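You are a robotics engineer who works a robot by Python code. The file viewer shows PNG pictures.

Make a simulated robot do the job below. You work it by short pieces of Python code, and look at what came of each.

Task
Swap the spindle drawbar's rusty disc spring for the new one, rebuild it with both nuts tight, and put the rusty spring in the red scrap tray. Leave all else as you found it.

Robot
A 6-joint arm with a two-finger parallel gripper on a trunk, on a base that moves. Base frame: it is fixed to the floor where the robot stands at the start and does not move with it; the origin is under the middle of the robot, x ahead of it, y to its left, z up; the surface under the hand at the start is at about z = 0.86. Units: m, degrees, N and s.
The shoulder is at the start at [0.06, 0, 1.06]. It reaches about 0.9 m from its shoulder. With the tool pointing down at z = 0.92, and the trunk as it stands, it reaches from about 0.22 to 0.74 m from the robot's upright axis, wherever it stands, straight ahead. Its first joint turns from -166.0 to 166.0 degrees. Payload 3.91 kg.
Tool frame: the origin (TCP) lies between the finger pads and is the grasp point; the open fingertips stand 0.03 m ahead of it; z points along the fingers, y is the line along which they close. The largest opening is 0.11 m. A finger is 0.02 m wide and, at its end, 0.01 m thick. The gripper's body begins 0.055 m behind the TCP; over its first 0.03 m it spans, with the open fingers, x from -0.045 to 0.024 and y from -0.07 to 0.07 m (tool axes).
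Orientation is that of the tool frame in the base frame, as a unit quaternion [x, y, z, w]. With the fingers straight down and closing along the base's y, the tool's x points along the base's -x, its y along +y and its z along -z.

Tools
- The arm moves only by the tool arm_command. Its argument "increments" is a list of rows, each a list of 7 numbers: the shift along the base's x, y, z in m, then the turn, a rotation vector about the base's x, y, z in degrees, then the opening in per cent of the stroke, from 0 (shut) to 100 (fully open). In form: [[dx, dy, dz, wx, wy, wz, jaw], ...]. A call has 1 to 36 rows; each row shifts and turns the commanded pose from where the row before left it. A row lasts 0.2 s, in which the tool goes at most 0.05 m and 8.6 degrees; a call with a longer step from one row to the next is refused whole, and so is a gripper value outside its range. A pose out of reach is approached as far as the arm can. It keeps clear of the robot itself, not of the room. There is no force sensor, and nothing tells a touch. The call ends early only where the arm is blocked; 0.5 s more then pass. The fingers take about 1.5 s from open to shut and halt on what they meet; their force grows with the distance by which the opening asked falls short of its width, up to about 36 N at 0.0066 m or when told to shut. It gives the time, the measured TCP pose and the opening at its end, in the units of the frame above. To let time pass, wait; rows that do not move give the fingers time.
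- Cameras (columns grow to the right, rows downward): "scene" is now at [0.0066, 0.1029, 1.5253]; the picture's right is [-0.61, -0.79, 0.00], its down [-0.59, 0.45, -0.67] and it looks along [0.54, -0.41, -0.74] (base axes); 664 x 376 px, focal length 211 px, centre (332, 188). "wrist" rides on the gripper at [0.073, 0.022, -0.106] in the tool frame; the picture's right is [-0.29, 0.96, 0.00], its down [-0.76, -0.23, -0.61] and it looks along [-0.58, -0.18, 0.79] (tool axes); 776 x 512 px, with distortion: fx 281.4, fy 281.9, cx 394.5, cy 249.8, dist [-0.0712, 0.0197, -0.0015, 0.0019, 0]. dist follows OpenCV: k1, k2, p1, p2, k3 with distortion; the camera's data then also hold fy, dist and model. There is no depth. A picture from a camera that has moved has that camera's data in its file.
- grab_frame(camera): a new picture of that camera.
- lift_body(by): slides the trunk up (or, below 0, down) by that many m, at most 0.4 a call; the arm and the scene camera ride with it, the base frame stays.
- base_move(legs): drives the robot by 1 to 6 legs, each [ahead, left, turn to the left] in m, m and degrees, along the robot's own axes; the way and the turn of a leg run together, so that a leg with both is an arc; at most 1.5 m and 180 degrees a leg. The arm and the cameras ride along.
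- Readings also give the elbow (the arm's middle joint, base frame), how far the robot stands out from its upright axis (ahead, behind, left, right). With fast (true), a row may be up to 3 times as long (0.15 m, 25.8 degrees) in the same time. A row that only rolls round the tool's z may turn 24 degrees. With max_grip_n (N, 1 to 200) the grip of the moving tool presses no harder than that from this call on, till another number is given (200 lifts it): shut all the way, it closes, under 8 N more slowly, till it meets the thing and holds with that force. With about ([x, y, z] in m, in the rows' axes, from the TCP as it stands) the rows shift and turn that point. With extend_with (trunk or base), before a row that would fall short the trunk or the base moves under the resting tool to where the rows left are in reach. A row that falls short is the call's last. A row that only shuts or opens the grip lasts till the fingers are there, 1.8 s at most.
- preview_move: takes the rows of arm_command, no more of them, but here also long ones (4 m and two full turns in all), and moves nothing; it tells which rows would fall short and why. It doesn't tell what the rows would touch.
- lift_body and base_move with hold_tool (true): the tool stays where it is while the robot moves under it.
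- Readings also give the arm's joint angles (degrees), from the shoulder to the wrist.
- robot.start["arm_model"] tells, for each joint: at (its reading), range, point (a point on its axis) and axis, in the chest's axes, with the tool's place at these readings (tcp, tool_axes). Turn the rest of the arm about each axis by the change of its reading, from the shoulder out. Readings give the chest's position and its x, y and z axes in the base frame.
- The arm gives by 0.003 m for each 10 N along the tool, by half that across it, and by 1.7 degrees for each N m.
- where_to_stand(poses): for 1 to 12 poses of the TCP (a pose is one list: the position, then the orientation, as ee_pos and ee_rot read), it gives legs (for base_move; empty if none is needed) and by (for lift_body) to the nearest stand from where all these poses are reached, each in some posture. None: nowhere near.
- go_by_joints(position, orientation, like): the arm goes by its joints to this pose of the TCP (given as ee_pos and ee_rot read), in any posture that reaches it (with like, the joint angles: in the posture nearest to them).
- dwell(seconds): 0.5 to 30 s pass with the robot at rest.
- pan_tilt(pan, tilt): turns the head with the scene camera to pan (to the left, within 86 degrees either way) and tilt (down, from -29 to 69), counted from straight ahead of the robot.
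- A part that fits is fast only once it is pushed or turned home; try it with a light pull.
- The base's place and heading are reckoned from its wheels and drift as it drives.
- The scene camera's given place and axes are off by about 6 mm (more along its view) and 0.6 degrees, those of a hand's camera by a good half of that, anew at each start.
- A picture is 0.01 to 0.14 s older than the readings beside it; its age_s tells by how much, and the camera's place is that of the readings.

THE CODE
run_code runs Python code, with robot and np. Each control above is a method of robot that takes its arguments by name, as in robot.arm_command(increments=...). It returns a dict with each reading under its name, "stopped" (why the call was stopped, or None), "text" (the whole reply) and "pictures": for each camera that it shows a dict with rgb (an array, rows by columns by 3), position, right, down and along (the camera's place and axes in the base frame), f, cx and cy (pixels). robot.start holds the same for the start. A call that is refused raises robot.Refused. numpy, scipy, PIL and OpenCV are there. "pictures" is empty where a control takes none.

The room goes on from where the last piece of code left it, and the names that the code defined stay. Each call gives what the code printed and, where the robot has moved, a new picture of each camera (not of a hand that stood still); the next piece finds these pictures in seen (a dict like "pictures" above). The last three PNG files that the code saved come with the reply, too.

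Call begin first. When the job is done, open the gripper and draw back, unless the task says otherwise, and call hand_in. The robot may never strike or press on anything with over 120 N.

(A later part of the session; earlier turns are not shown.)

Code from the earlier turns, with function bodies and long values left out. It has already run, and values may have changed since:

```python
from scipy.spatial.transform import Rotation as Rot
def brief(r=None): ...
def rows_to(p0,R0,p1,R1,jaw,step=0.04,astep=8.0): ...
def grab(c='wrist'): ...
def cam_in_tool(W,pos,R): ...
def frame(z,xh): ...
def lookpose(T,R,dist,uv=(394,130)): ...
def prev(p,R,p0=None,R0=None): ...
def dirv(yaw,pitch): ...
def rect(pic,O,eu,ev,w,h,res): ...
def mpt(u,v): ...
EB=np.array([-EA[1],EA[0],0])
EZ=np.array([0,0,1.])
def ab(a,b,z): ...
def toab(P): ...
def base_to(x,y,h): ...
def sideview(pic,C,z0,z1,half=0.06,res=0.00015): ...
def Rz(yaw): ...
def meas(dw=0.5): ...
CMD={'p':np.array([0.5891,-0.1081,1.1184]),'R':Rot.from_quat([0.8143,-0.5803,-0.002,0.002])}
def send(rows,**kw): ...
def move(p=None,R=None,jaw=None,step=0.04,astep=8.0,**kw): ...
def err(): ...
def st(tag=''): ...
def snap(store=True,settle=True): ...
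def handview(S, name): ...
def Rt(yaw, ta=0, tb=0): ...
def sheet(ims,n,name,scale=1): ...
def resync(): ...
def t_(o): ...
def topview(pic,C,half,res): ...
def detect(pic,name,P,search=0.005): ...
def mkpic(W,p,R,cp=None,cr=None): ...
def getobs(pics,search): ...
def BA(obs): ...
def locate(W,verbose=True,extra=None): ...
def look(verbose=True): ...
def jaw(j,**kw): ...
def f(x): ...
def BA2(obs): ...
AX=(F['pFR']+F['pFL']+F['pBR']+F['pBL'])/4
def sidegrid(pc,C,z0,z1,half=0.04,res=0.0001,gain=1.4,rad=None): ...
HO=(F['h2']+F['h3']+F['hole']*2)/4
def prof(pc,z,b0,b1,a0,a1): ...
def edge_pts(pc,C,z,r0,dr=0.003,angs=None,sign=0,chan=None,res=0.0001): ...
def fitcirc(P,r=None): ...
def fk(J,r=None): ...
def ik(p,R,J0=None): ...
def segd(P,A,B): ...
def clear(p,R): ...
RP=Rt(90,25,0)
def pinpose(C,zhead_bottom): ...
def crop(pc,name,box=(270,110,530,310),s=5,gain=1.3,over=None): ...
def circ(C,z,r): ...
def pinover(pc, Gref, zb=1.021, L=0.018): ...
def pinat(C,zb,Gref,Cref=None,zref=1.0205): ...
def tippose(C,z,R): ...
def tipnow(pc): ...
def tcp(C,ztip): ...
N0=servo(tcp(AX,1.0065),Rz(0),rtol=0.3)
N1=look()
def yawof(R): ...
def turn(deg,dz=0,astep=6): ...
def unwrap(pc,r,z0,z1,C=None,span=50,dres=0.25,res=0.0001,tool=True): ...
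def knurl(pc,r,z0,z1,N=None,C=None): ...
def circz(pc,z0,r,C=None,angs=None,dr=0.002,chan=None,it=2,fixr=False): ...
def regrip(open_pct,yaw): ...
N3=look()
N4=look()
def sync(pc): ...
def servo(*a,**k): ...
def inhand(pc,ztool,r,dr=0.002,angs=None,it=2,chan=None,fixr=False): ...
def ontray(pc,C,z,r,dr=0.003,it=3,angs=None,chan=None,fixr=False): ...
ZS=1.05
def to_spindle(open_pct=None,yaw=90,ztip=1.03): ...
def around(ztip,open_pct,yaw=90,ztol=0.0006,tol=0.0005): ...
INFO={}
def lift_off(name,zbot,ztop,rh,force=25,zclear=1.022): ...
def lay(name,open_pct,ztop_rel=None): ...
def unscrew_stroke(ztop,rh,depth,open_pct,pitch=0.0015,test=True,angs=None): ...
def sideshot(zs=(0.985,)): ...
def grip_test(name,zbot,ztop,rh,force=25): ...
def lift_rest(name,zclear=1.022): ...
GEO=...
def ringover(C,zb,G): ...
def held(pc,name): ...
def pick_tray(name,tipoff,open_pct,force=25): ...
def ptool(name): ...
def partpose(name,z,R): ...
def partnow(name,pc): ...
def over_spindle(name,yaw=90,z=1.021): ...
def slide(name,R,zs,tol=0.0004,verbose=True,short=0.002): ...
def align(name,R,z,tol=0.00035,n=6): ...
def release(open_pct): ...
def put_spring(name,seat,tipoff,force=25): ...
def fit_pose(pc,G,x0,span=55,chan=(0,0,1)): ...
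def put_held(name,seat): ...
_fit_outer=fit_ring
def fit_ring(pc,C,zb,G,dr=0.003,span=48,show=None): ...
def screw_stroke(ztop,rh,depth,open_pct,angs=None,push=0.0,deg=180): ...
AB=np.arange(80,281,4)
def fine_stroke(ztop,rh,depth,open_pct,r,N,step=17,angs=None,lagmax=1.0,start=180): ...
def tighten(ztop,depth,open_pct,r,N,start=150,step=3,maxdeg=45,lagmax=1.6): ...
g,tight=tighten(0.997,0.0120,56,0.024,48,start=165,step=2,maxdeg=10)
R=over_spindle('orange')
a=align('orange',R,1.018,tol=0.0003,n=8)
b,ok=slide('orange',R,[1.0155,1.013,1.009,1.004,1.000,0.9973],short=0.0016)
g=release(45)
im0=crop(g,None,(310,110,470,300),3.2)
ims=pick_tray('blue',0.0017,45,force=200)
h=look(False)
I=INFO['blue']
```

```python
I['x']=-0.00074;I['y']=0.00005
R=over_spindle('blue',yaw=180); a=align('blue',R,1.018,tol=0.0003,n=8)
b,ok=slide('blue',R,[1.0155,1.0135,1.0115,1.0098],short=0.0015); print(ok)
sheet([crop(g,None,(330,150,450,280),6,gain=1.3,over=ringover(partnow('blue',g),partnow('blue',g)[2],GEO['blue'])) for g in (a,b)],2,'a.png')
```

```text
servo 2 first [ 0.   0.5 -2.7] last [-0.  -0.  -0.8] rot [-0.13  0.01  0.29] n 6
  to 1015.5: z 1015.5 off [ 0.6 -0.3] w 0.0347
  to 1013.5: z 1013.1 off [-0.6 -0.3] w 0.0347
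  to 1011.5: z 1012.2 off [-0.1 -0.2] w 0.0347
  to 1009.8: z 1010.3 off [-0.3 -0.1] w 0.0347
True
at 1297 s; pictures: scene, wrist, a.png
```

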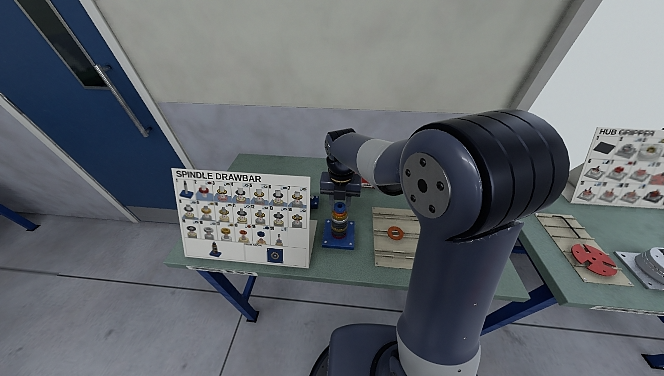

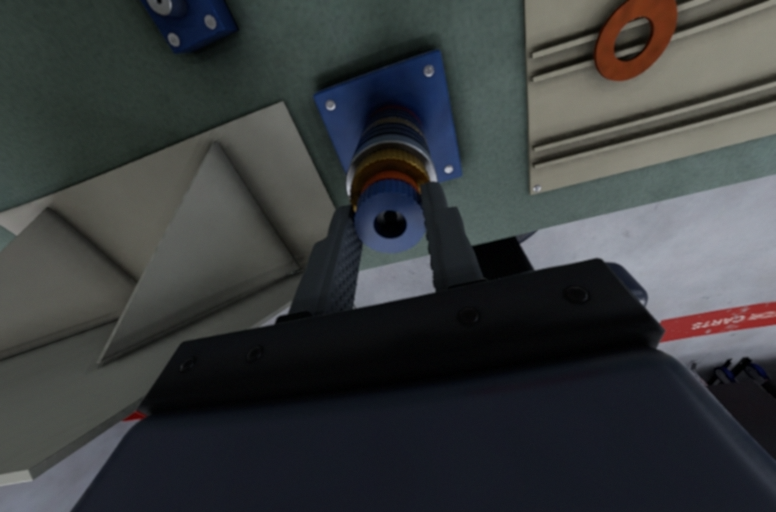

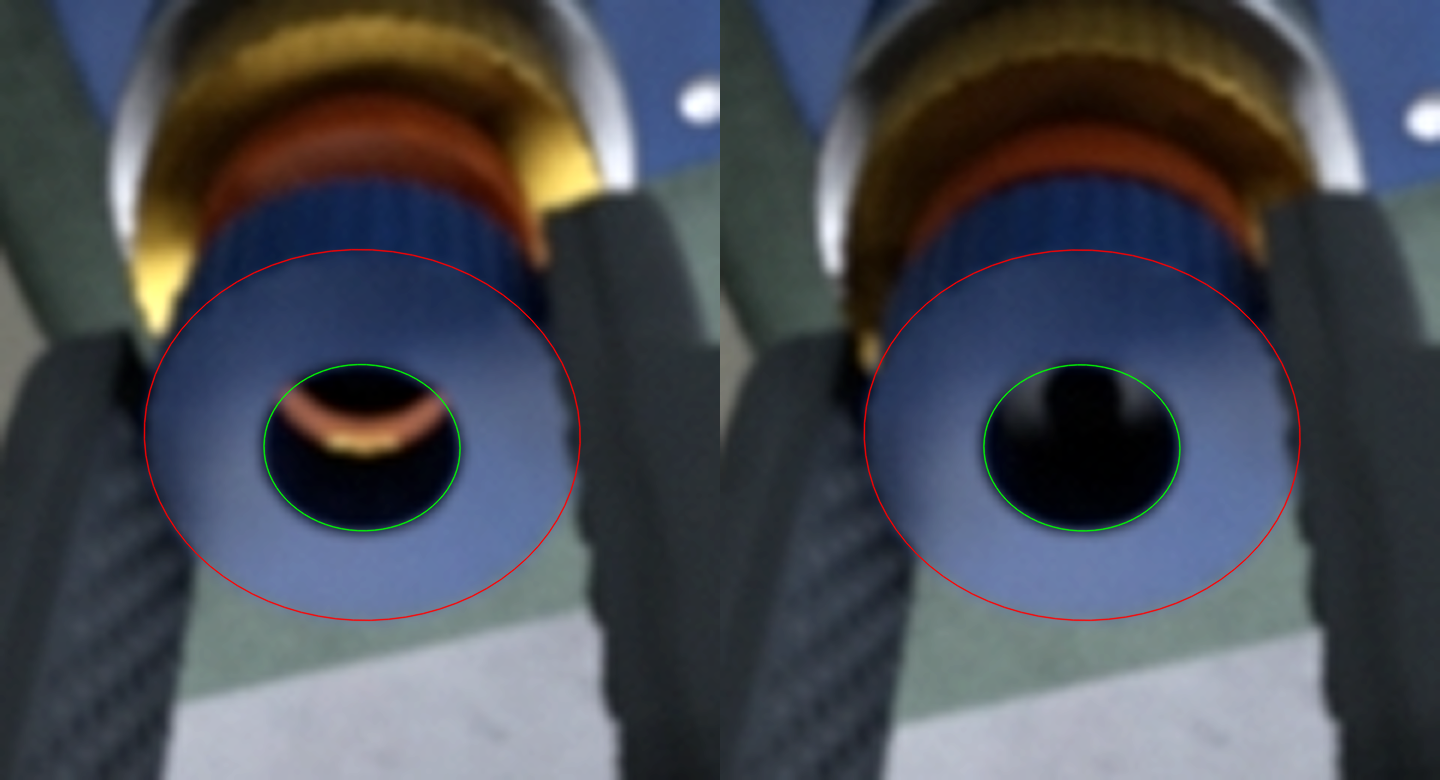

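```python
move(CMD['p']-EZ*0.0018,step=0.002); g=look(False); P=partnow('blue',g); print('z',round(P[2]*1e3,2))
for k in range(3):
    Rn=Rot.from_euler('z',-60,degrees=True)*CMD['R']; pn=CMD['p']+CMD['R'].apply(ptool('blue'))-Rn.apply(ptool('blue'))-EZ*0.00025
    move(pn,Rn,astep=6); g=look(False); P=partnow('blue',g); print(round(yawof(g['R']),1),round(yawof(CMD['R']),1),'z',round(P[2]*1e3,2),np.round(toab(P-AX)[:2]*1e3,1),g['w'])
m=circz(g,P[2]+0.014,0.0081); print(m)
crop(g,'a.png',(330,150,450,280),6,gain=1.3,over=ringover(P,P[2],GEO['blue']));
```

```text
z 1010.26
119.9 119.7 z 1009.85 [-0.3  0.6] 0.0347
59.9 59.7 z 1009.93 [0.6 0.3] 0.0347
-0.1 -0.3 z 1009.37 [ 0.7 -0.2] 0.0347
(np.float64(1024.31), np.float64(8.03), np.float64(-0.14), np.float64(0.06))
at 1307 s; pictures: scene, wrist, a.png
```

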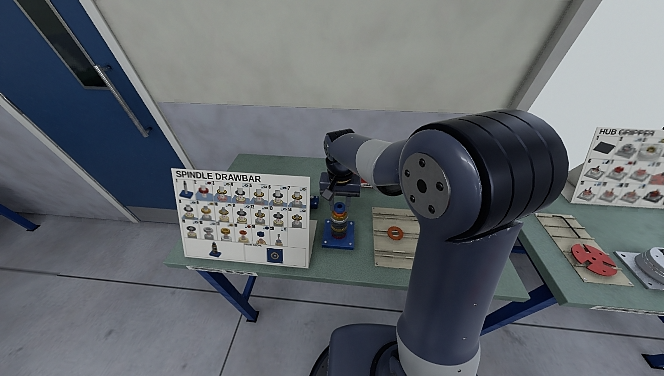

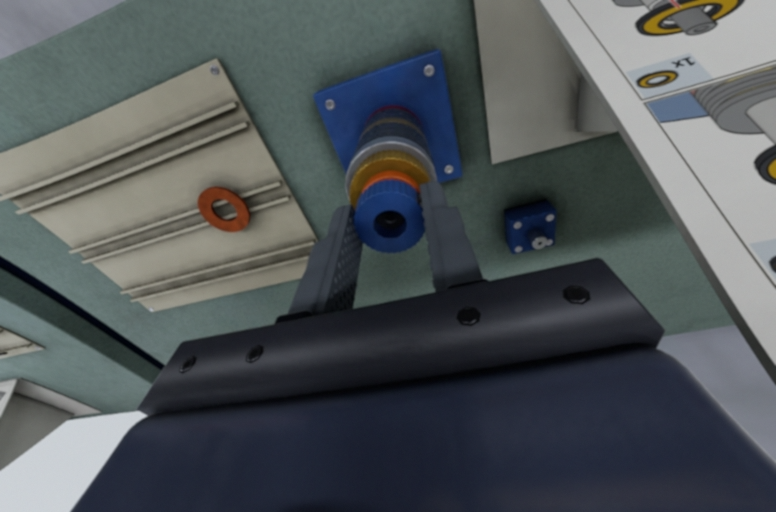

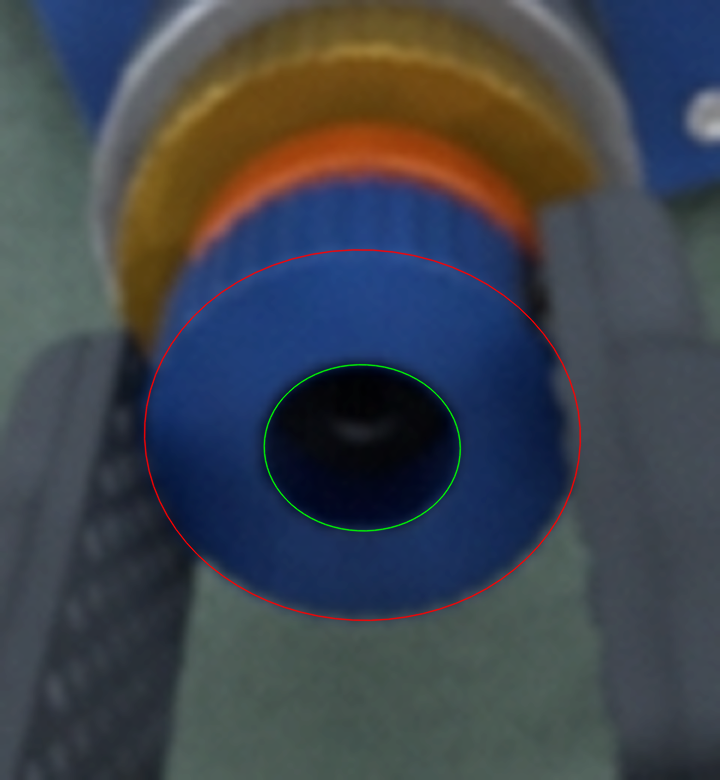

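```python
zt=1.0243; nb=1
while zt>1.0204 and nb<7:
    zt,g=screw_stroke(zt,0.0081,0.0122,45,None,push=0.001 if nb<2 else 0); nb+=1
print(nb,zt)
crop(g,'a.png',(330,150,450,280),6,gain=1.3);
```

```text
yaw 0.1 (cmd 0.0) hand dz -0.91 top 1023.89 r 8.01 res 0.04 w 0.0348
 yaw 0.1 (cmd 0.2) hand dz -0.78 top 1022.89 r 8.01 res 0.06 w 0.0347
 yaw -0.3 (cmd -0.1) hand dz -0.98 top 1021.94 r 8.05 res 0.06 w 0.0348
 yaw -0.2 (cmd -0.2) hand dz -0.82 top 1021.11 r 8.06 res 0.06 w 0.0346
 yaw 0.1 (cmd -0.0) hand dz -1.05 top 1020.27 r 8.12 res 0.05 w 0.0348
6 1.02027
at 1376 s; pictures: scene, wrist, a.png
```

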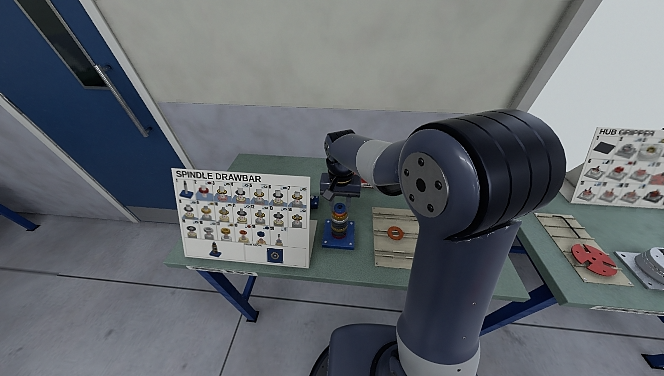

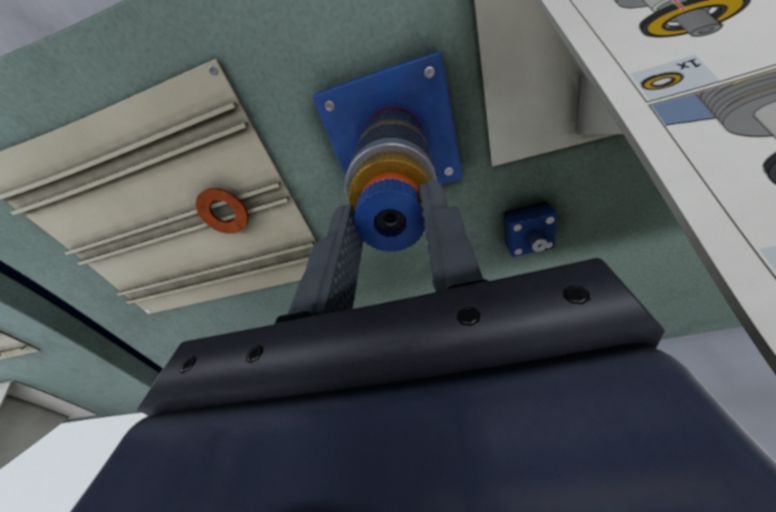

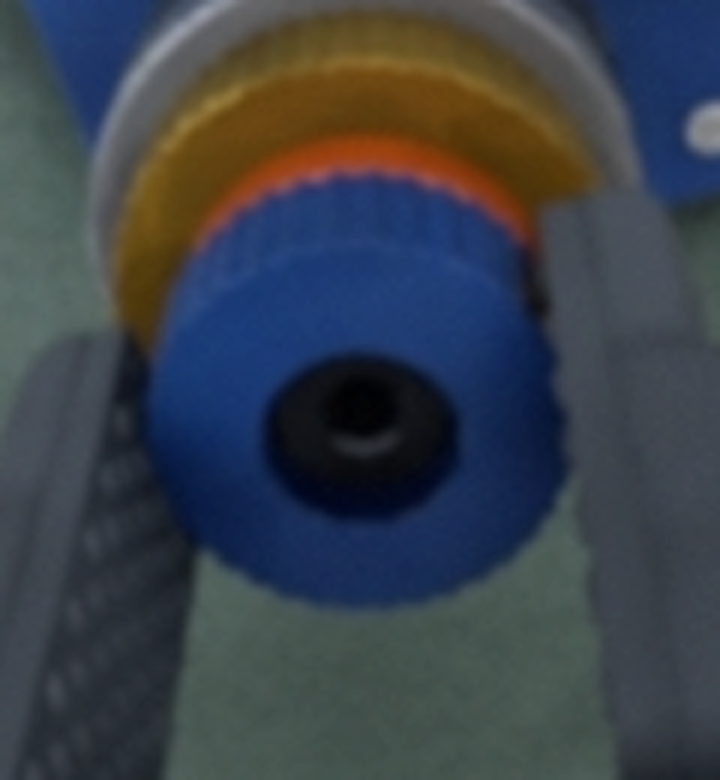

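```python
g,tight=fine_stroke(zt,0.0081,0.0120,45,0.018,36,step=23,lagmax=0.7); m=circz(g,zt,0.0081); print(tight,m,yawof(g['R'])); zt=m[0]*1e-3
if not tight:
    g,tight=fine_stroke(zt,0.0081,0.0120,45,0.018,36,step=13,lagmax=0.65); m=circz(g,zt,0.0081); print(tight,m,yawof(g['R'])); zt=m[0]*1e-3
```

```text
turned 23 lag -0.04 knurl -2.99 (d 0.72, amp 0.031) z 1037.68 w 0.0349
  turned 46 lag -0.21 knurl -2.22 (d 0.77, amp 0.032) z 1037.48 w 0.0349
  turned 69 lag 0.23 knurl -2.63 (d -0.41, amp 0.024) z 1037.64 w 0.0349
  turned 92 lag 0.06 knurl -1.69 (d 0.94, amp 0.018) z 1037.39 w 0.0349
  turned 115 lag 0.24 knurl -2.50 (d -0.81, amp 0.011) z 1037.48 w 0.0349
  turned 138 lag -0.11 knurl -2.74 (d -0.24, amp 0.007) z 1037.17 w 0.0349
  turned 161 lag 0.25 knurl -0.47 (d 2.27, amp 0.002) z 1036.77 w 0.0349
  turned 184 lag -0.13 knurl 1.10 (d 1.57, amp 0.018) z 1036.84 w 0.0349
False (np.float64(1019.55), np.float64(8.12), np.float64(0.08), np.float64(0.08)) -4.047707941451414
  turned 13 lag 0.01 knurl 3.07 (d 0.70, amp 0.031) z 1037.89 w 0.0348
  turned 26 lag 0.07 knurl 3.00 (d -0.07, amp 0.032) z 1037.76 w 0.0348
  turned 39 lag -0.05 knurl 3.16 (d 0.16, amp 0.033) z 1037.64 w 0.0348
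  turned 52 lag 0.10 knurl 2.91 (d -0.25, amp 0.033) z 1037.59 w 0.0348
  turned 65 lag 0.23 knurl 3.49 (d 0.58, amp 0.027) z 1037.93 w 0.0348
  turned 78 lag 0.07 knurl 3.68 (d 0.19, amp 0.026) z 1037.62 w 0.0348
  turned 91 lag 0.04 knurl 4.30 (d 0.62, amp 0.020) z 1037.44 w 0.0348
  turned 104 lag 0.22 knurl 3.47 (d -0.83, amp 0.016) z 1037.33 w 0.0348
  turned 117 lag 0.32 knurl 3.94 (d 0.47, amp 0.013) z 1037.58 w 0.0348
  turned 130 lag 0.05 knurl 3.85 (d -0.09, amp 0.009) z 1037.58 w 0.0348
  turned 143 lag 0.10 knurl 3.76 (d -0.09, amp 0.006) z 1037.55 w 0.0348
  turned 156 lag 0.37 knurl 1.48 (d -2.28, amp 0.001) z 1037.32 w 0.0348
  turned 169 lag 0.32 knurl -2.14 (d -3.62, amp 0.006) z 1037.30 w 0.0348
  turned 182 lag 0.27 knurl -1.94 (d 0.20, amp 0.016) z 1037.19 w 0.0348
False (np.float64(1019.17), np.float64(8.09), np.float64(-0.14), np.float64(0.06)) -1.783400568575222
at 1425 s; pictures: scene, wrist
```

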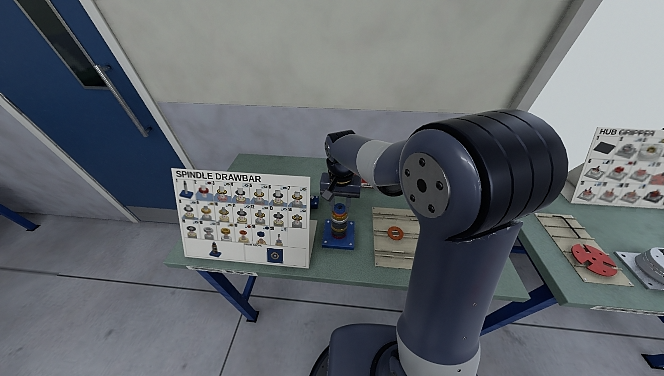

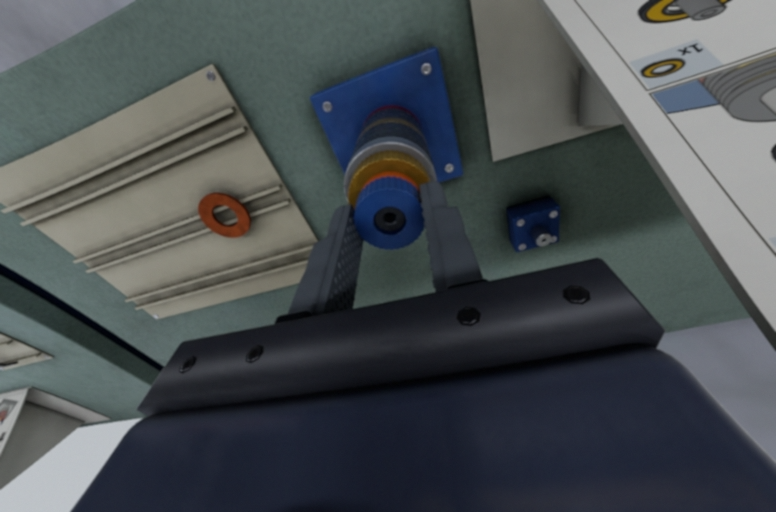

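```python
g,tight=tighten(1.019,0.0124,45,0.018,36,start=180,step=3,maxdeg=78); print(tight)
```

```text
asked 3 lag 0.14 slip 0.46 nut turned 2.4 (amp 0.029) z 1036.67 w 0.0348
  asked 6 lag 0.35 slip 0.83 nut turned 4.8 (amp 0.026) z 1036.58 w 0.0348
  asked 9 lag 0.03 slip 0.78 nut turned 8.2 (amp 0.031) z 1036.59 w 0.0348
  asked 12 lag 0.13 slip 0.99 nut turned 10.9 (amp 0.031) z 1036.64 w 0.0348
  asked 15 lag 0.37 slip 0.60 nut turned 14.0 (amp 0.027) z 1036.63 w 0.0348
  asked 18 lag 0.16 slip 1.25 nut turned 16.6 (amp 0.028) z 1036.65 w 0.0348
  asked 21 lag 0.44 slip 1.28 nut turned 19.3 (amp 0.031) z 1036.54 w 0.0348
  asked 24 lag 0.21 slip 1.37 nut turned 22.4 (amp 0.029) z 1036.60 w 0.0348
  asked 27 lag 0.44 slip 1.23 nut turned 25.3 (amp 0.030) z 1036.48 w 0.0348
  asked 30 lag 0.52 slip 1.21 nut turned 28.3 (amp 0.030) z 1036.49 w 0.0348
  asked 33 lag 0.43 slip 1.46 nut turned 31.1 (amp 0.030) z 1036.47 w 0.0348
  asked 36 lag 0.43 slip 1.20 nut turned 34.4 (amp 0.030) z 1036.48 w 0.0348
  asked 39 lag 0.38 slip 1.44 nut turned 37.2 (amp 0.033) z 1036.40 w 0.0348
  asked 42 lag 0.59 slip 1.05 nut turned 40.4 (amp 0.030) z 1036.45 w 0.0348
  asked 45 lag 0.54 slip 1.59 nut turned 42.9 (amp 0.029) z 1036.40 w 0.0348
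  asked 48 lag 0.34 slip 2.14 nut turned 45.5 (amp 0.031) z 1036.44 w 0.0348
  asked 51 lag 0.61 slip 2.74 nut turned 47.7 (amp 0.029) z 1036.42 w 0.0348
  asked 54 lag 0.58 slip 2.89 nut turned 50.5 (amp 0.031) z 1036.38 w 0.0348
  asked 57 lag 0.66 slip 4.09 nut turned 52.2 (amp 0.026) z 1036.76 w 0.0348
  asked 60 lag 0.57 slip 5.45 nut turned 54.0 (amp 0.025) z 1036.43 w 0.0349
True
at 1453 s; pictures: scene, wrist
```

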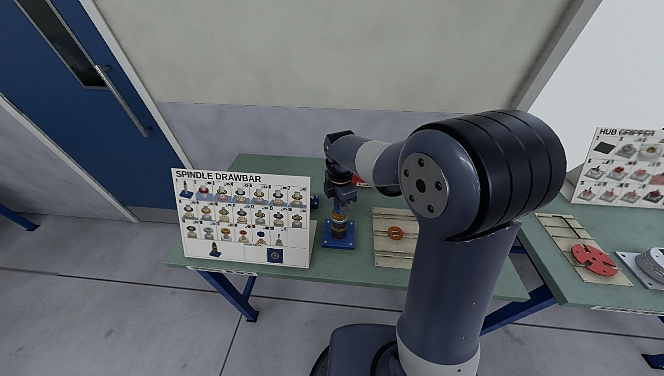

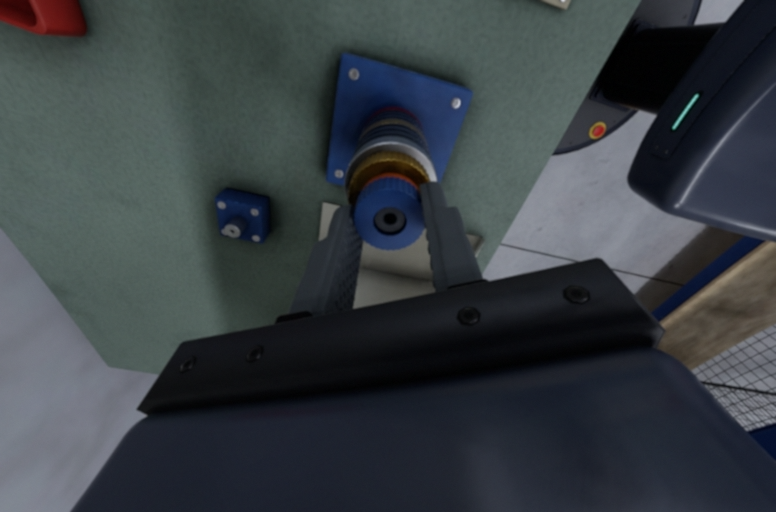

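```python
def tighten(ztop,depth,open_pct,r,N,start=150,step=3,maxdeg=45,lagmax=1.8):
    regrip(open_pct,start)
    pc=servo(tcp(AX,ztop-depth),Rz(start),n=3,tol=0.0005,ztol=0.0007,verbose=False)
    jaw(0); g=look(False); y0=yawof(g['R']); tot=0; prev=knurl(g,r,ztop-0.011,ztop-0.002,N)[1]; per=360/N; slip=0; H=[0]
    while tot<maxdeg:
        turn(-step,0,astep=3); tot+=step; g=look(False); k=knurl(g,r,ztop-0.011,ztop-0.002,N)
        lag=yawof(g['R'])-(y0-tot); d=(k[1]-prev+per*0.25)%per-per*0.25; prev=k[1]; slip+=d; H.append(tot-lag-slip)
        print('  asked %d lag %.2f slip %.2f nut turned %.1f (amp %.3f) z %.2f w %s'%(tot,lag,slip,H[-1],k[2],g['p'][2]*1e3,g['w']))
        if lag>lagmax or (len(H)>4 and H[-1]-H[-5]<0.8): return g,True
    return g,False
g,tight=tighten(1.0189,0.0128,45,0.018,36,start=175,step=3,maxdeg=60); print(tight)
```

```text
asked 3 lag 0.62 slip 1.73 nut turned 0.7 (amp 0.030) z 1036.19 w 0.0346
  asked 6 lag 0.69 slip 3.76 nut turned 1.6 (amp 0.028) z 1036.14 w 0.0348
  asked 9 lag 0.96 slip 5.69 nut turned 2.3 (amp 0.031) z 1036.11 w 0.0348
  asked 12 lag 0.88 slip 7.61 nut turned 3.5 (amp 0.029) z 1036.02 w 0.0345
  asked 15 lag 0.54 slip 10.14 nut turned 4.3 (amp 0.028) z 1036.10 w 0.0345
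  asked 18 lag 0.47 slip 12.87 nut turned 4.7 (amp 0.029) z 1036.10 w 0.0345
  asked 21 lag 0.52 slip 15.17 nut turned 5.3 (amp 0.036) z 1036.02 w 0.0345
  asked 24 lag 0.58 slip 17.18 nut turned 6.2 (amp 0.034) z 1035.98 w 0.0345
  asked 27 lag 0.58 slip 19.53 nut turned 6.9 (amp 0.029) z 1036.12 w 0.0345
  asked 30 lag 0.86 slip 21.02 nut turned 8.1 (amp 0.031) z 1035.94 w 0.0344
  asked 33 lag 0.60 slip 23.11 nut turned 9.3 (amp 0.033) z 1035.97 w 0.0347
  asked 36 lag 0.80 slip 25.30 nut turned 9.9 (amp 0.034) z 1035.88 w 0.0347
  asked 39 lag 0.36 slip 28.28 nut turned 10.4 (amp 0.033) z 1035.92 w 0.0351
  asked 42 lag 0.70 slip 29.90 nut turned 11.4 (amp 0.033) z 1035.93 w 0.0348
  asked 45 lag 0.76 slip 32.56 nut turned 11.7 (amp 0.029) z 1036.02 w 0.0352
  asked 48 lag 0.93 slip 34.27 nut turned 12.8 (amp 0.032) z 1035.99 w 0.0351
  asked 51 lag 0.81 slip 37.38 nut turned 12.8 (amp 0.031) z 1036.33 w 0.0349
  asked 54 lag 0.52 slip 39.64 nut turned 13.8 (amp 0.028) z 1036.11 w 0.0348
  asked 57 lag 0.66 slip 42.32 nut turned 14.0 (amp 0.025) z 1036.10 w 0.0347
  asked 60 lag 0.58 slip 44.61 nut turned 14.8 (amp 0.024) z 1035.98 w 0.0346
False
at 1480 s; pictures: scene, wrist
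```

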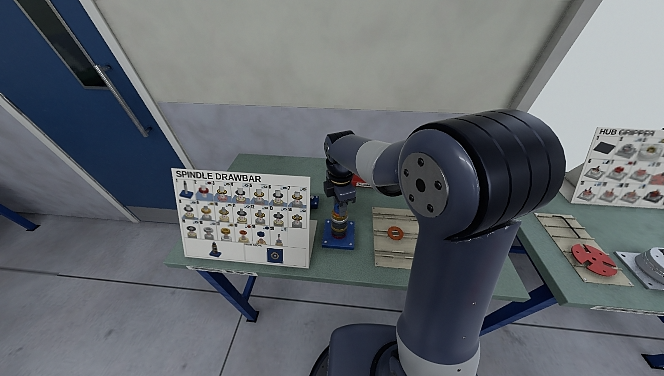

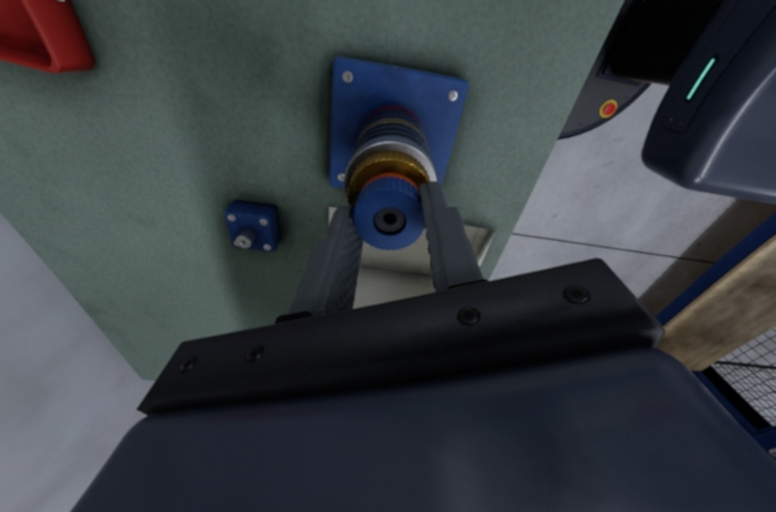

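```python
def relh(g): 
    a=circz(g,1.019,0.0081); b=circz(g,1.0155,0.003,dr=0.0012); return round(float(a[0]-b[0]),2),float(a[0]),float(b[0])
print('before',[relh(q) for q in (N0,N1)],'half turn up',[relh(q) for q in (N3,N4)])
regrip(45,0); NN=[]
for k in range(3):
    NN.append(servo(tcp(AX,1.0065+0.001*(k%2)),Rz(0),n=2,tol=0.0006,verbose=False))
print('now',[relh(q) for q in NN])
sheet([crop(g,None,(345,160,435,260),8) for g in (N0,NN[0])],2,'a.png')
```

```text
before [(3.4, 1018.84, 1015.44), (3.47, 1018.9, 1015.43)] half turn up [(4.21, 1019.58, 1015.37), (4.18, 1019.69, 1015.51)]
now [(3.18, 1018.51, 1015.33), (3.19, 1018.54, 1015.35), (3.23, 1018.56, 1015.33)]
at 1484 s; pictures: scene, wrist, a.png
```

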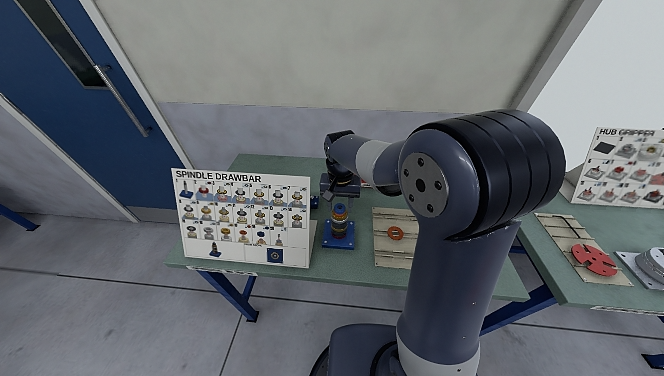

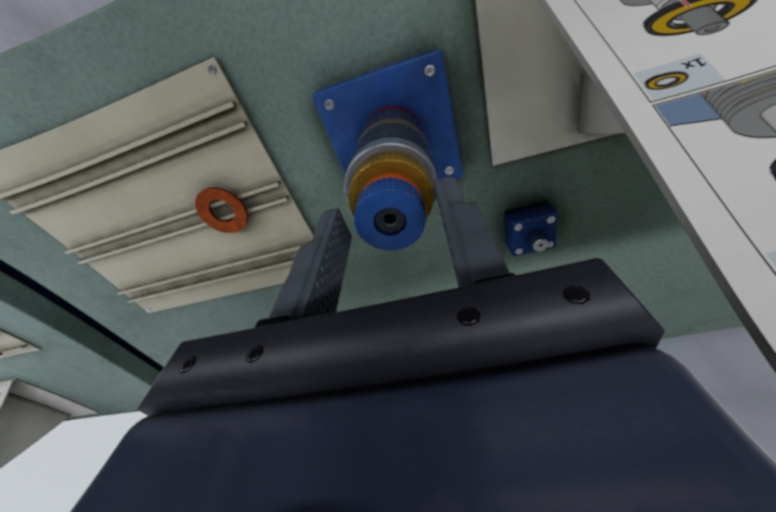

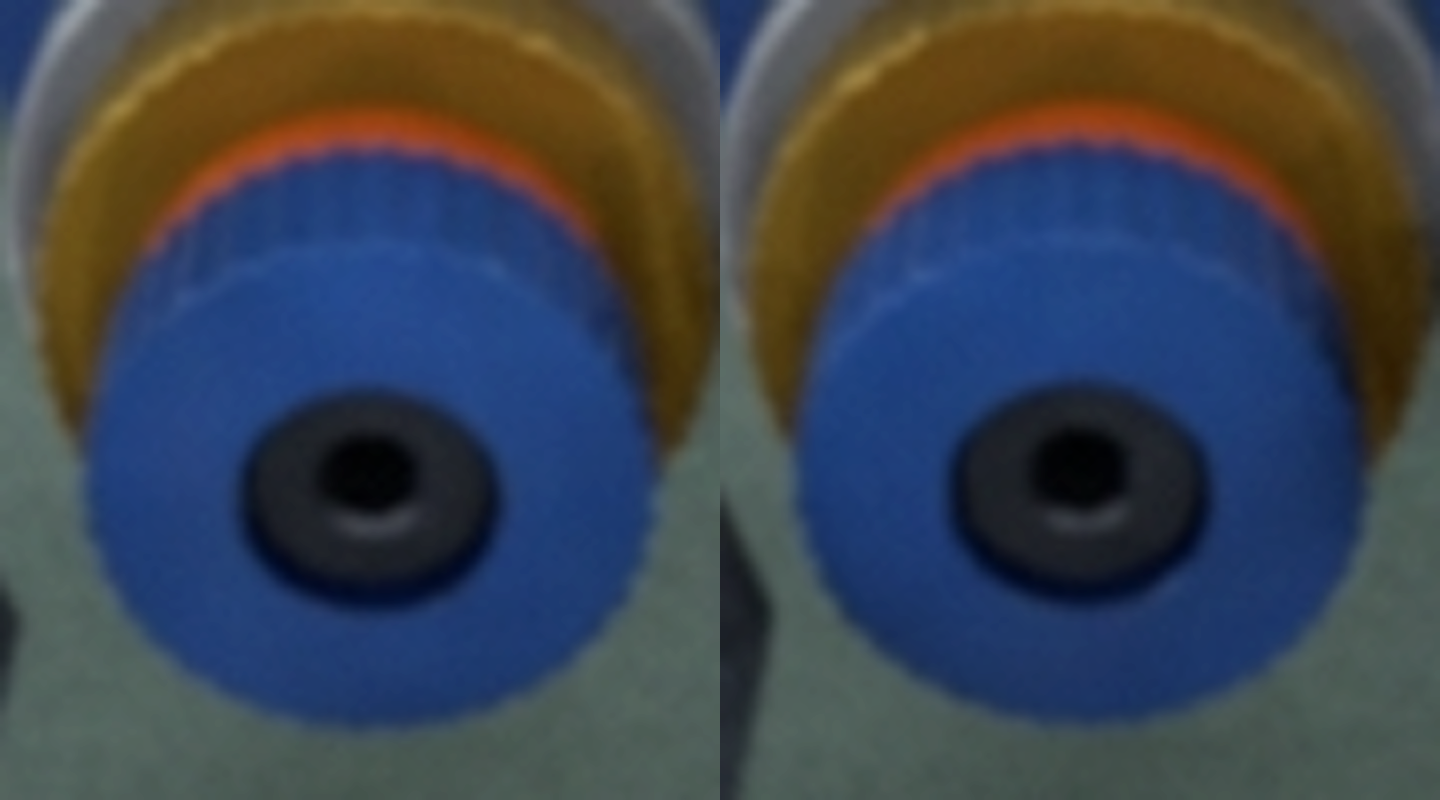

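```python
move(tcp(AX,ZS+0.01),step=0.025); move(ab(0.47,-0.22,1.10),Rz(90),jaw=30)
pgH=pinpose(HO,0.885)
move(np.r_[pgH[:2],1.10]+ab(0,-0.05,0),RP); pc=look(); sync(pc)
move(pgH+ab(0,-0.01,0.06)); pc=look(False); sync(pc)
PA=servo(pgH+EZ*0.03,RP,n=3,tol=0.0007)
def pintop(pc,C,z):
    return ontray(pc,C,z,0.0078,dr=0.002,it=3,angs=np.arange(0,360,5))
for z in (0.9025,0.903,0.9035): 
    c,r_,res=pintop(PA,HO,z); print(z,np.round(toab(c-HO)*1e3,2),r_,res)
move(pgH+EZ*0.006,step=0.01); pc=look(False); sync(pc); move(pgH,step=0.003)
PB=servo(pgH,RP,n=6,tol=0.0004,ztol=0.0005)
for z in (0.9025,0.903,0.9035): 
    c,r_,res=pintop(PB,HO,z); print(z,np.round(toab(c-HO)*1e3,2),r_,res)
sheet([crop(g,None,(330,130,450,260),6,gain=2,over=[(circ(HO,0.885,0.0078),(255,255,0)),(circ(HO,0.903,0.0078),(255,0,0))]) for g in (PA,PB)],2,'a.png')
```

```text
loc [ 0.5656 -0.1289  1.1009] -cmd [-0.7  1.8  0.9] [-0.31  0.24  0.2 ] ['h1', 'h2', 'h3', 'h4'] w 0.0326
  servo 2 first [ -0.1  11.1 -29.5] last [0.4 0.4 0.2] rot [-0.1  -0.34 -0.2 ] n 3
0.9025 [0.19 0.53 0.  ] 8.1 0.1
0.903 [ 0.09 -0.04  0.  ] 8.06 0.06
0.9035 [-0.02 -0.59  0.  ] 8.02 0.12
  servo 0 first [ 0.1 -0.4 -0.4] last [ 0.1 -0.4 -0.4] rot [-0.05 -0.22 -0.15] n 2
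0.9025 [0.37 1.89 0.  ] 7.54 0.15
0.903 [0.22 1.12 0.  ] 7.48 0.18
0.9035 [0.05 0.39 0.  ] 7.43 0.13
at 1498 s; pictures: scene, wrist, a.png
```

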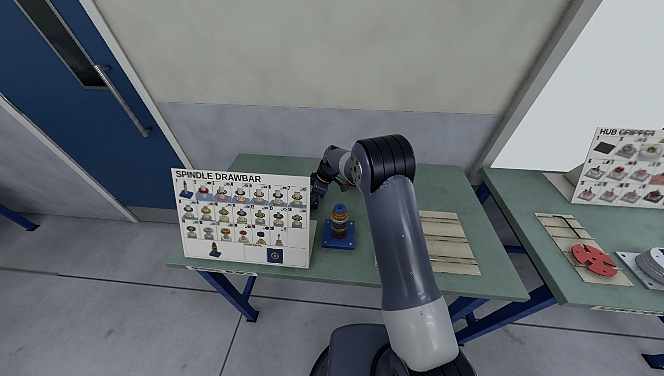

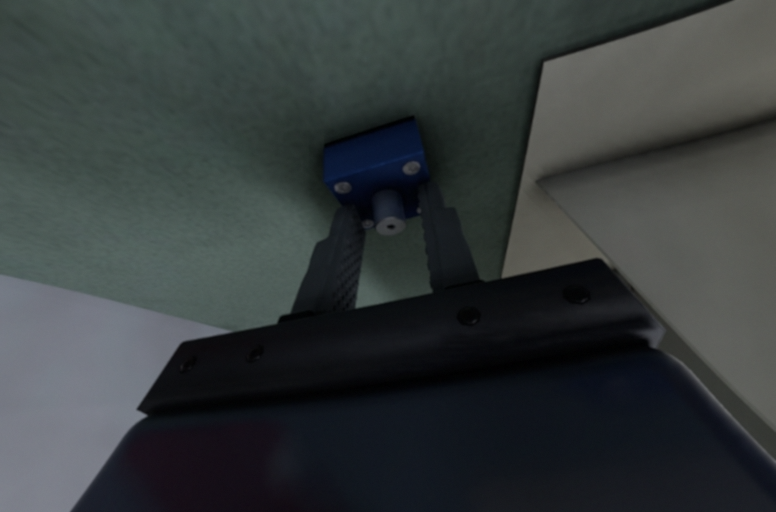

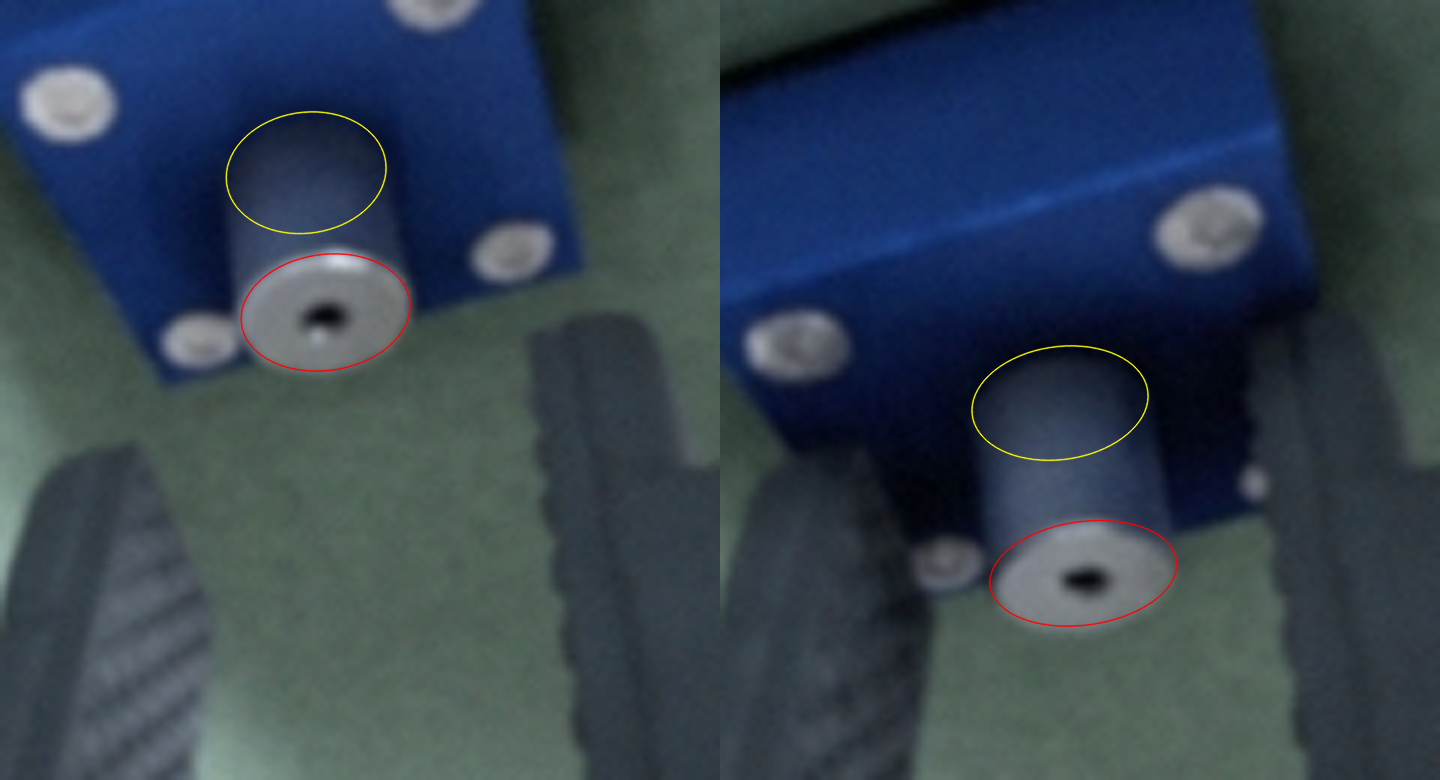

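```python
jaw(0,max_grip_n=200); H0=look(); sync(H0)
def pinov(pc,Href,C,zb,L=0.017):
    def tr(P): return pc['p']+pc['R'].apply(Href['R'].inv().apply(P-Href['p']))
    return [(tr(circ(C,zb+0.018,0.008)),(255,0,0)),(tr(circ(C,zb,0.008)),(255,0,0)),(tr(circ(C,zb-L,0.003)),(0,255,0))]
move(CMD['p']+EZ*0.008,step=0.002); g=look(); sync(g)
move(np.r_[H0['p'][:2],g['p'][2]+0.016],step=0.003); H1=look(); sync(H1)
move(CMD['p']+ab(0,-0.02,0.06),step=0.02); move(np.r_[CMD['p'][:2]+ab(0,-0.03,0)[:2],1.105],step=0.025); H2=look(); sync(H2)
move(ab(0.49,-0.22,1.105),step=0.025); H3=look(); sync(H3)
sheet([crop(g,None,(355,155,420,245),7,gain=2,over=pinov(g,H0,HO,0.885)) for g in (H0,H1,H2,H3)],4,'a.png')
```

```text
loc [ 0.5669 -0.0804  0.9176] -cmd [ 0.5 -0.1 -0.3] [-0.02 -0.06 -0.04] ['h2', 'h4'] w 0.014
loc [ 0.5666 -0.0797  0.9237] -cmd [-0.3  0.7 -1.9] [-0.2   0.2   0.01] ['h2', 'h4'] w 0.0143
loc [ 0.5669 -0.0809  0.9402] -cmd [ 0.  -0.5  0.5] [ 0.11 -0.05  0.01] ['hole', 'h2', 'h3', 'h4'] w 0.0143
loc [ 0.5675 -0.1308  1.1062] -cmd [0.6 0.1 1.2] [0.14 0.11 0.02] ['hole', 'h1', 'h2', 'h3', 'h4'] w 0.0143
loc [ 0.4893 -0.2191  1.1061] -cmd [-0.7  0.9  1.1] [-0.1  -0.03  0.07] ['pBL', 'hole', 'h2', 'h4'] w 0.0143
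at 1509 s; pictures: scene, wrist, a.png
```

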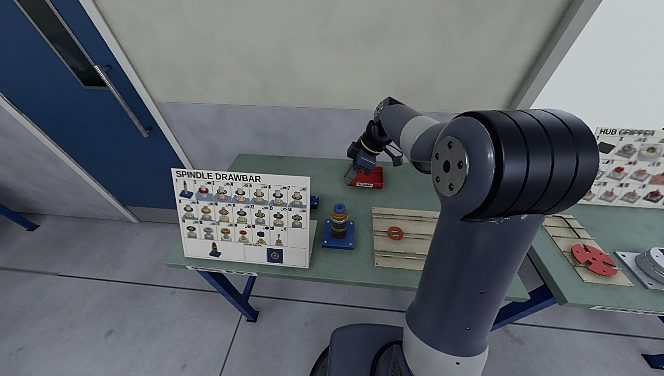

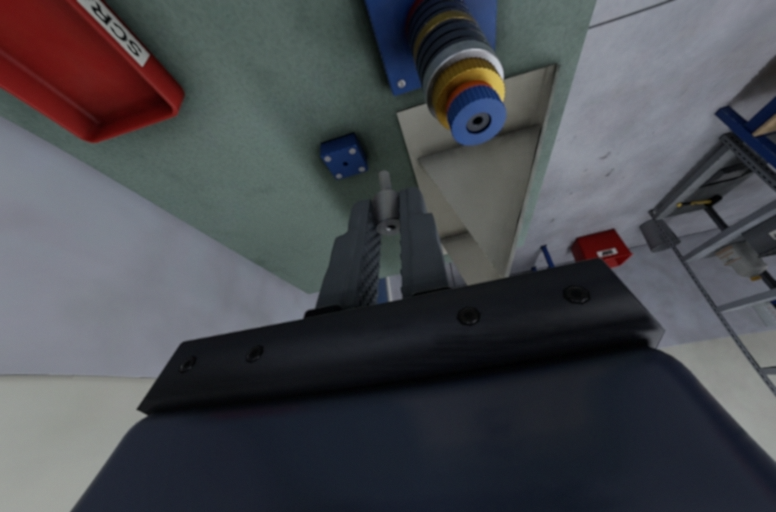

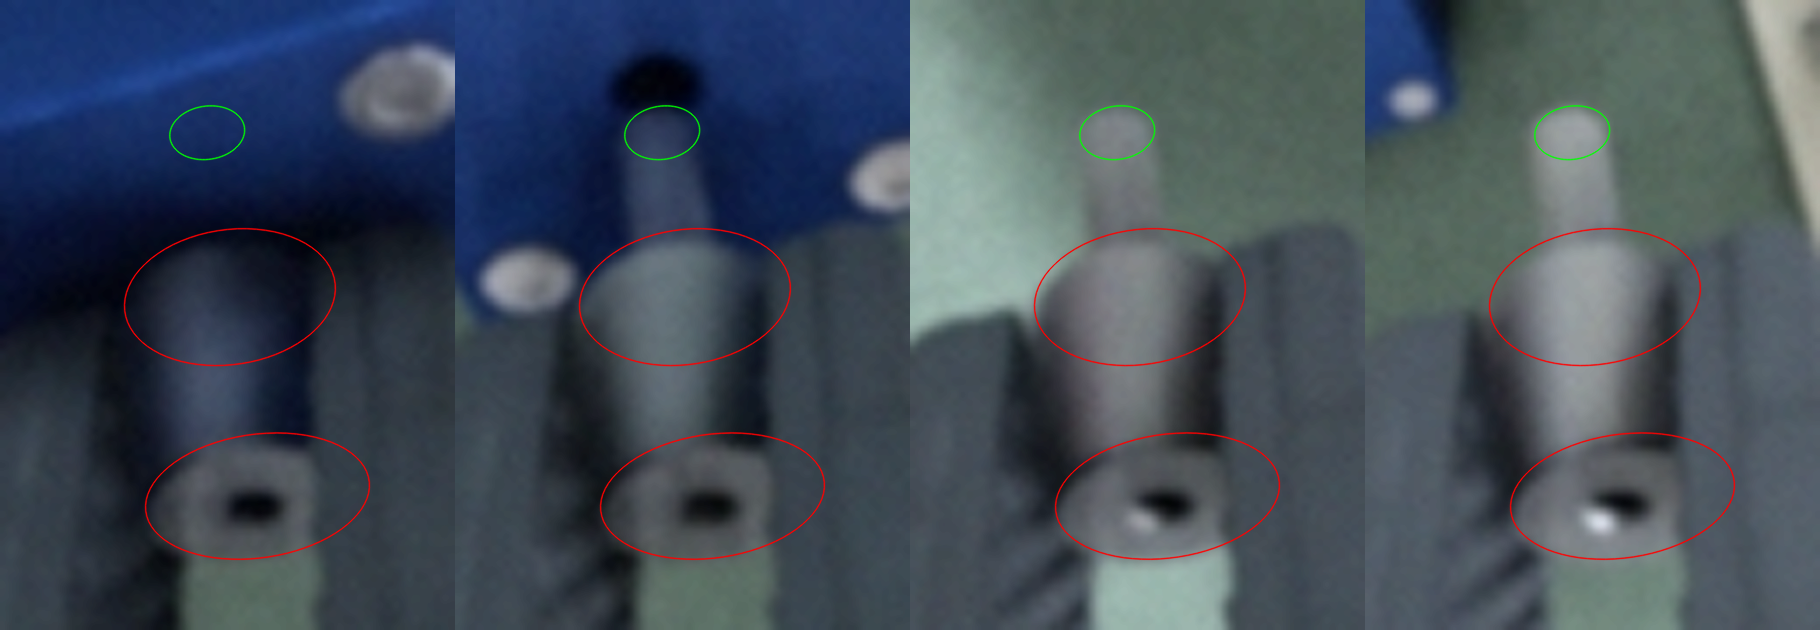

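```python
PT=H0['R'].inv().apply(HO+EZ*(0.885-0.017)+EB*0.0002-H0['p']); print(PT*1e3); PT[1]-=0.0002
RH=H0['R']
move(tippose(AX,1.04,RH),RH,step=0.02); pc=look(False); sync(pc); move(tippose(AX,1.022,RH),RH,step=0.01)
a=servo(tippose(AX,1.018,RH),RH,n=8,tol=0.0003,ztol=0.0007,pt=PT)
def pinslide(zs,short=0.0013):
    pc=look(False); out=[]
    for z in zs:
        sync(pc); P=tipnow(pc); e=AX-P; e[2]=0
        move(pc['p']+0.7*e+EZ*(z-P[2]),step=0.002); pc=look(False); P=tipnow(pc); out.append(pc)
        print('  to %.1f: tip z %.1f off'%(z*1e3,P[2]*1e3),np.round(toab(P-AX)[:2]*1e3,1),'w',pc['w'])
        if P[2]>z+short: print('  SHORT'); break
    sync(pc); return out
o=pinslide([1.0155,1.0135,1.0115])
sheet([crop(g,None,(355,150,420,245),7,gain=2,over=pinov(g,H0,HO,0.885)[:2]+[(circ(AX,1.016,0.0032),(255,255,0))]) for g in [a]+o],4,'a.png')
```

```text
[12.9892  0.4297 48.6282]
  servo 8 first [-0.6  0.  -4.7] last [0.2 0.3 0.6] rot [ 0.19 -0.11 -0.02] n 5
  to 1015.5: tip z 1016.0 off [0.1 0.5] w 0.0143
  to 1013.5: tip z 1014.8 off [-0.   0.3] w 0.0143
  SHORT
at 1523 s; pictures: scene, wrist, a.png
```

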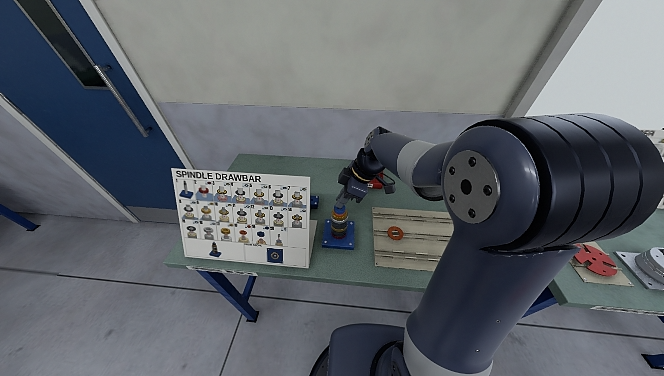

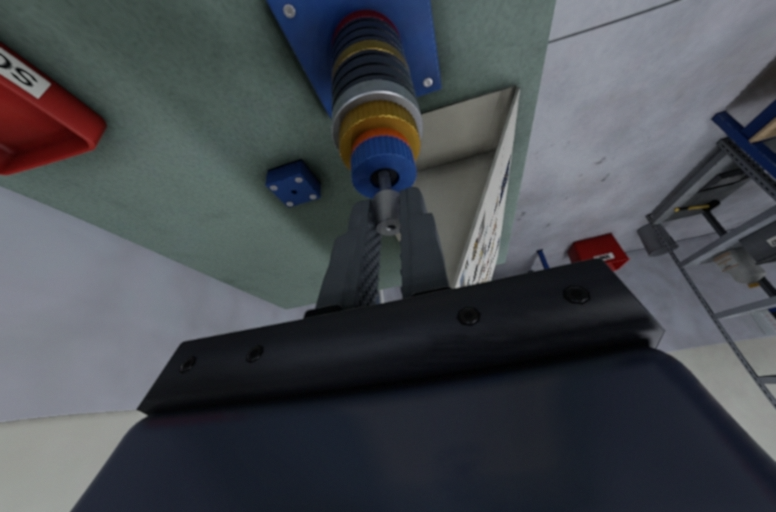

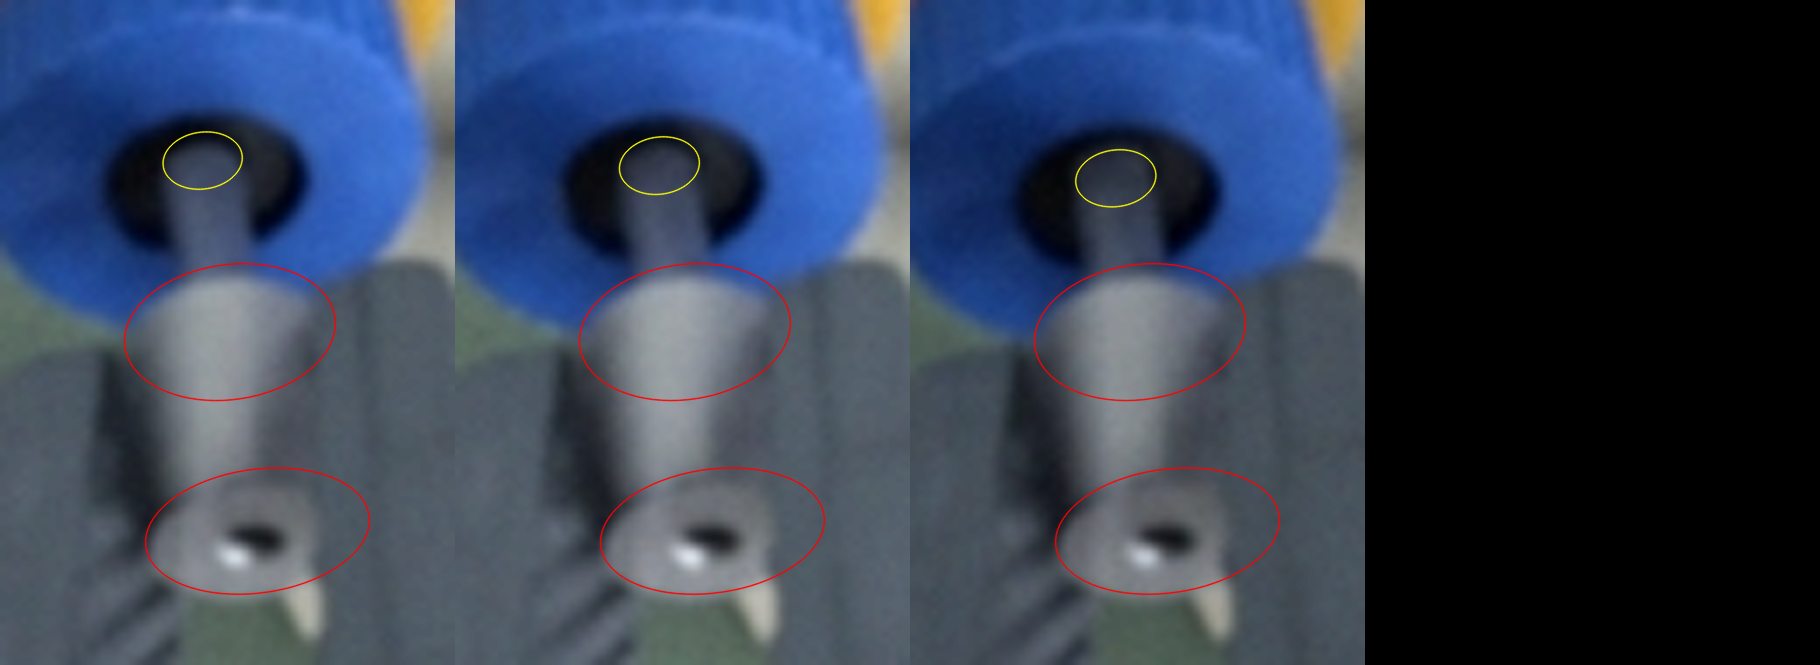

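```python
o=pinslide([1.0125,1.010,1.0075],short=0.002)
sheet([crop(g,None,(355,150,420,245),7,gain=2,over=pinov(g,H0,HO,0.885)[:2]+[(circ(AX,1.016,0.0032),(255,255,0))]) for g in o],3,'a.png')
```

```text
to 1012.5: tip z 1012.6 off [-0.1  0.4] w 0.0143
  to 1010.0: tip z 1010.5 off [-0.1  0.3] w 0.0143
  to 1007.5: tip z 1008.0 off [-0.1  0.4] w 0.0143
at 1527 s; pictures: scene, wrist, a.png
```

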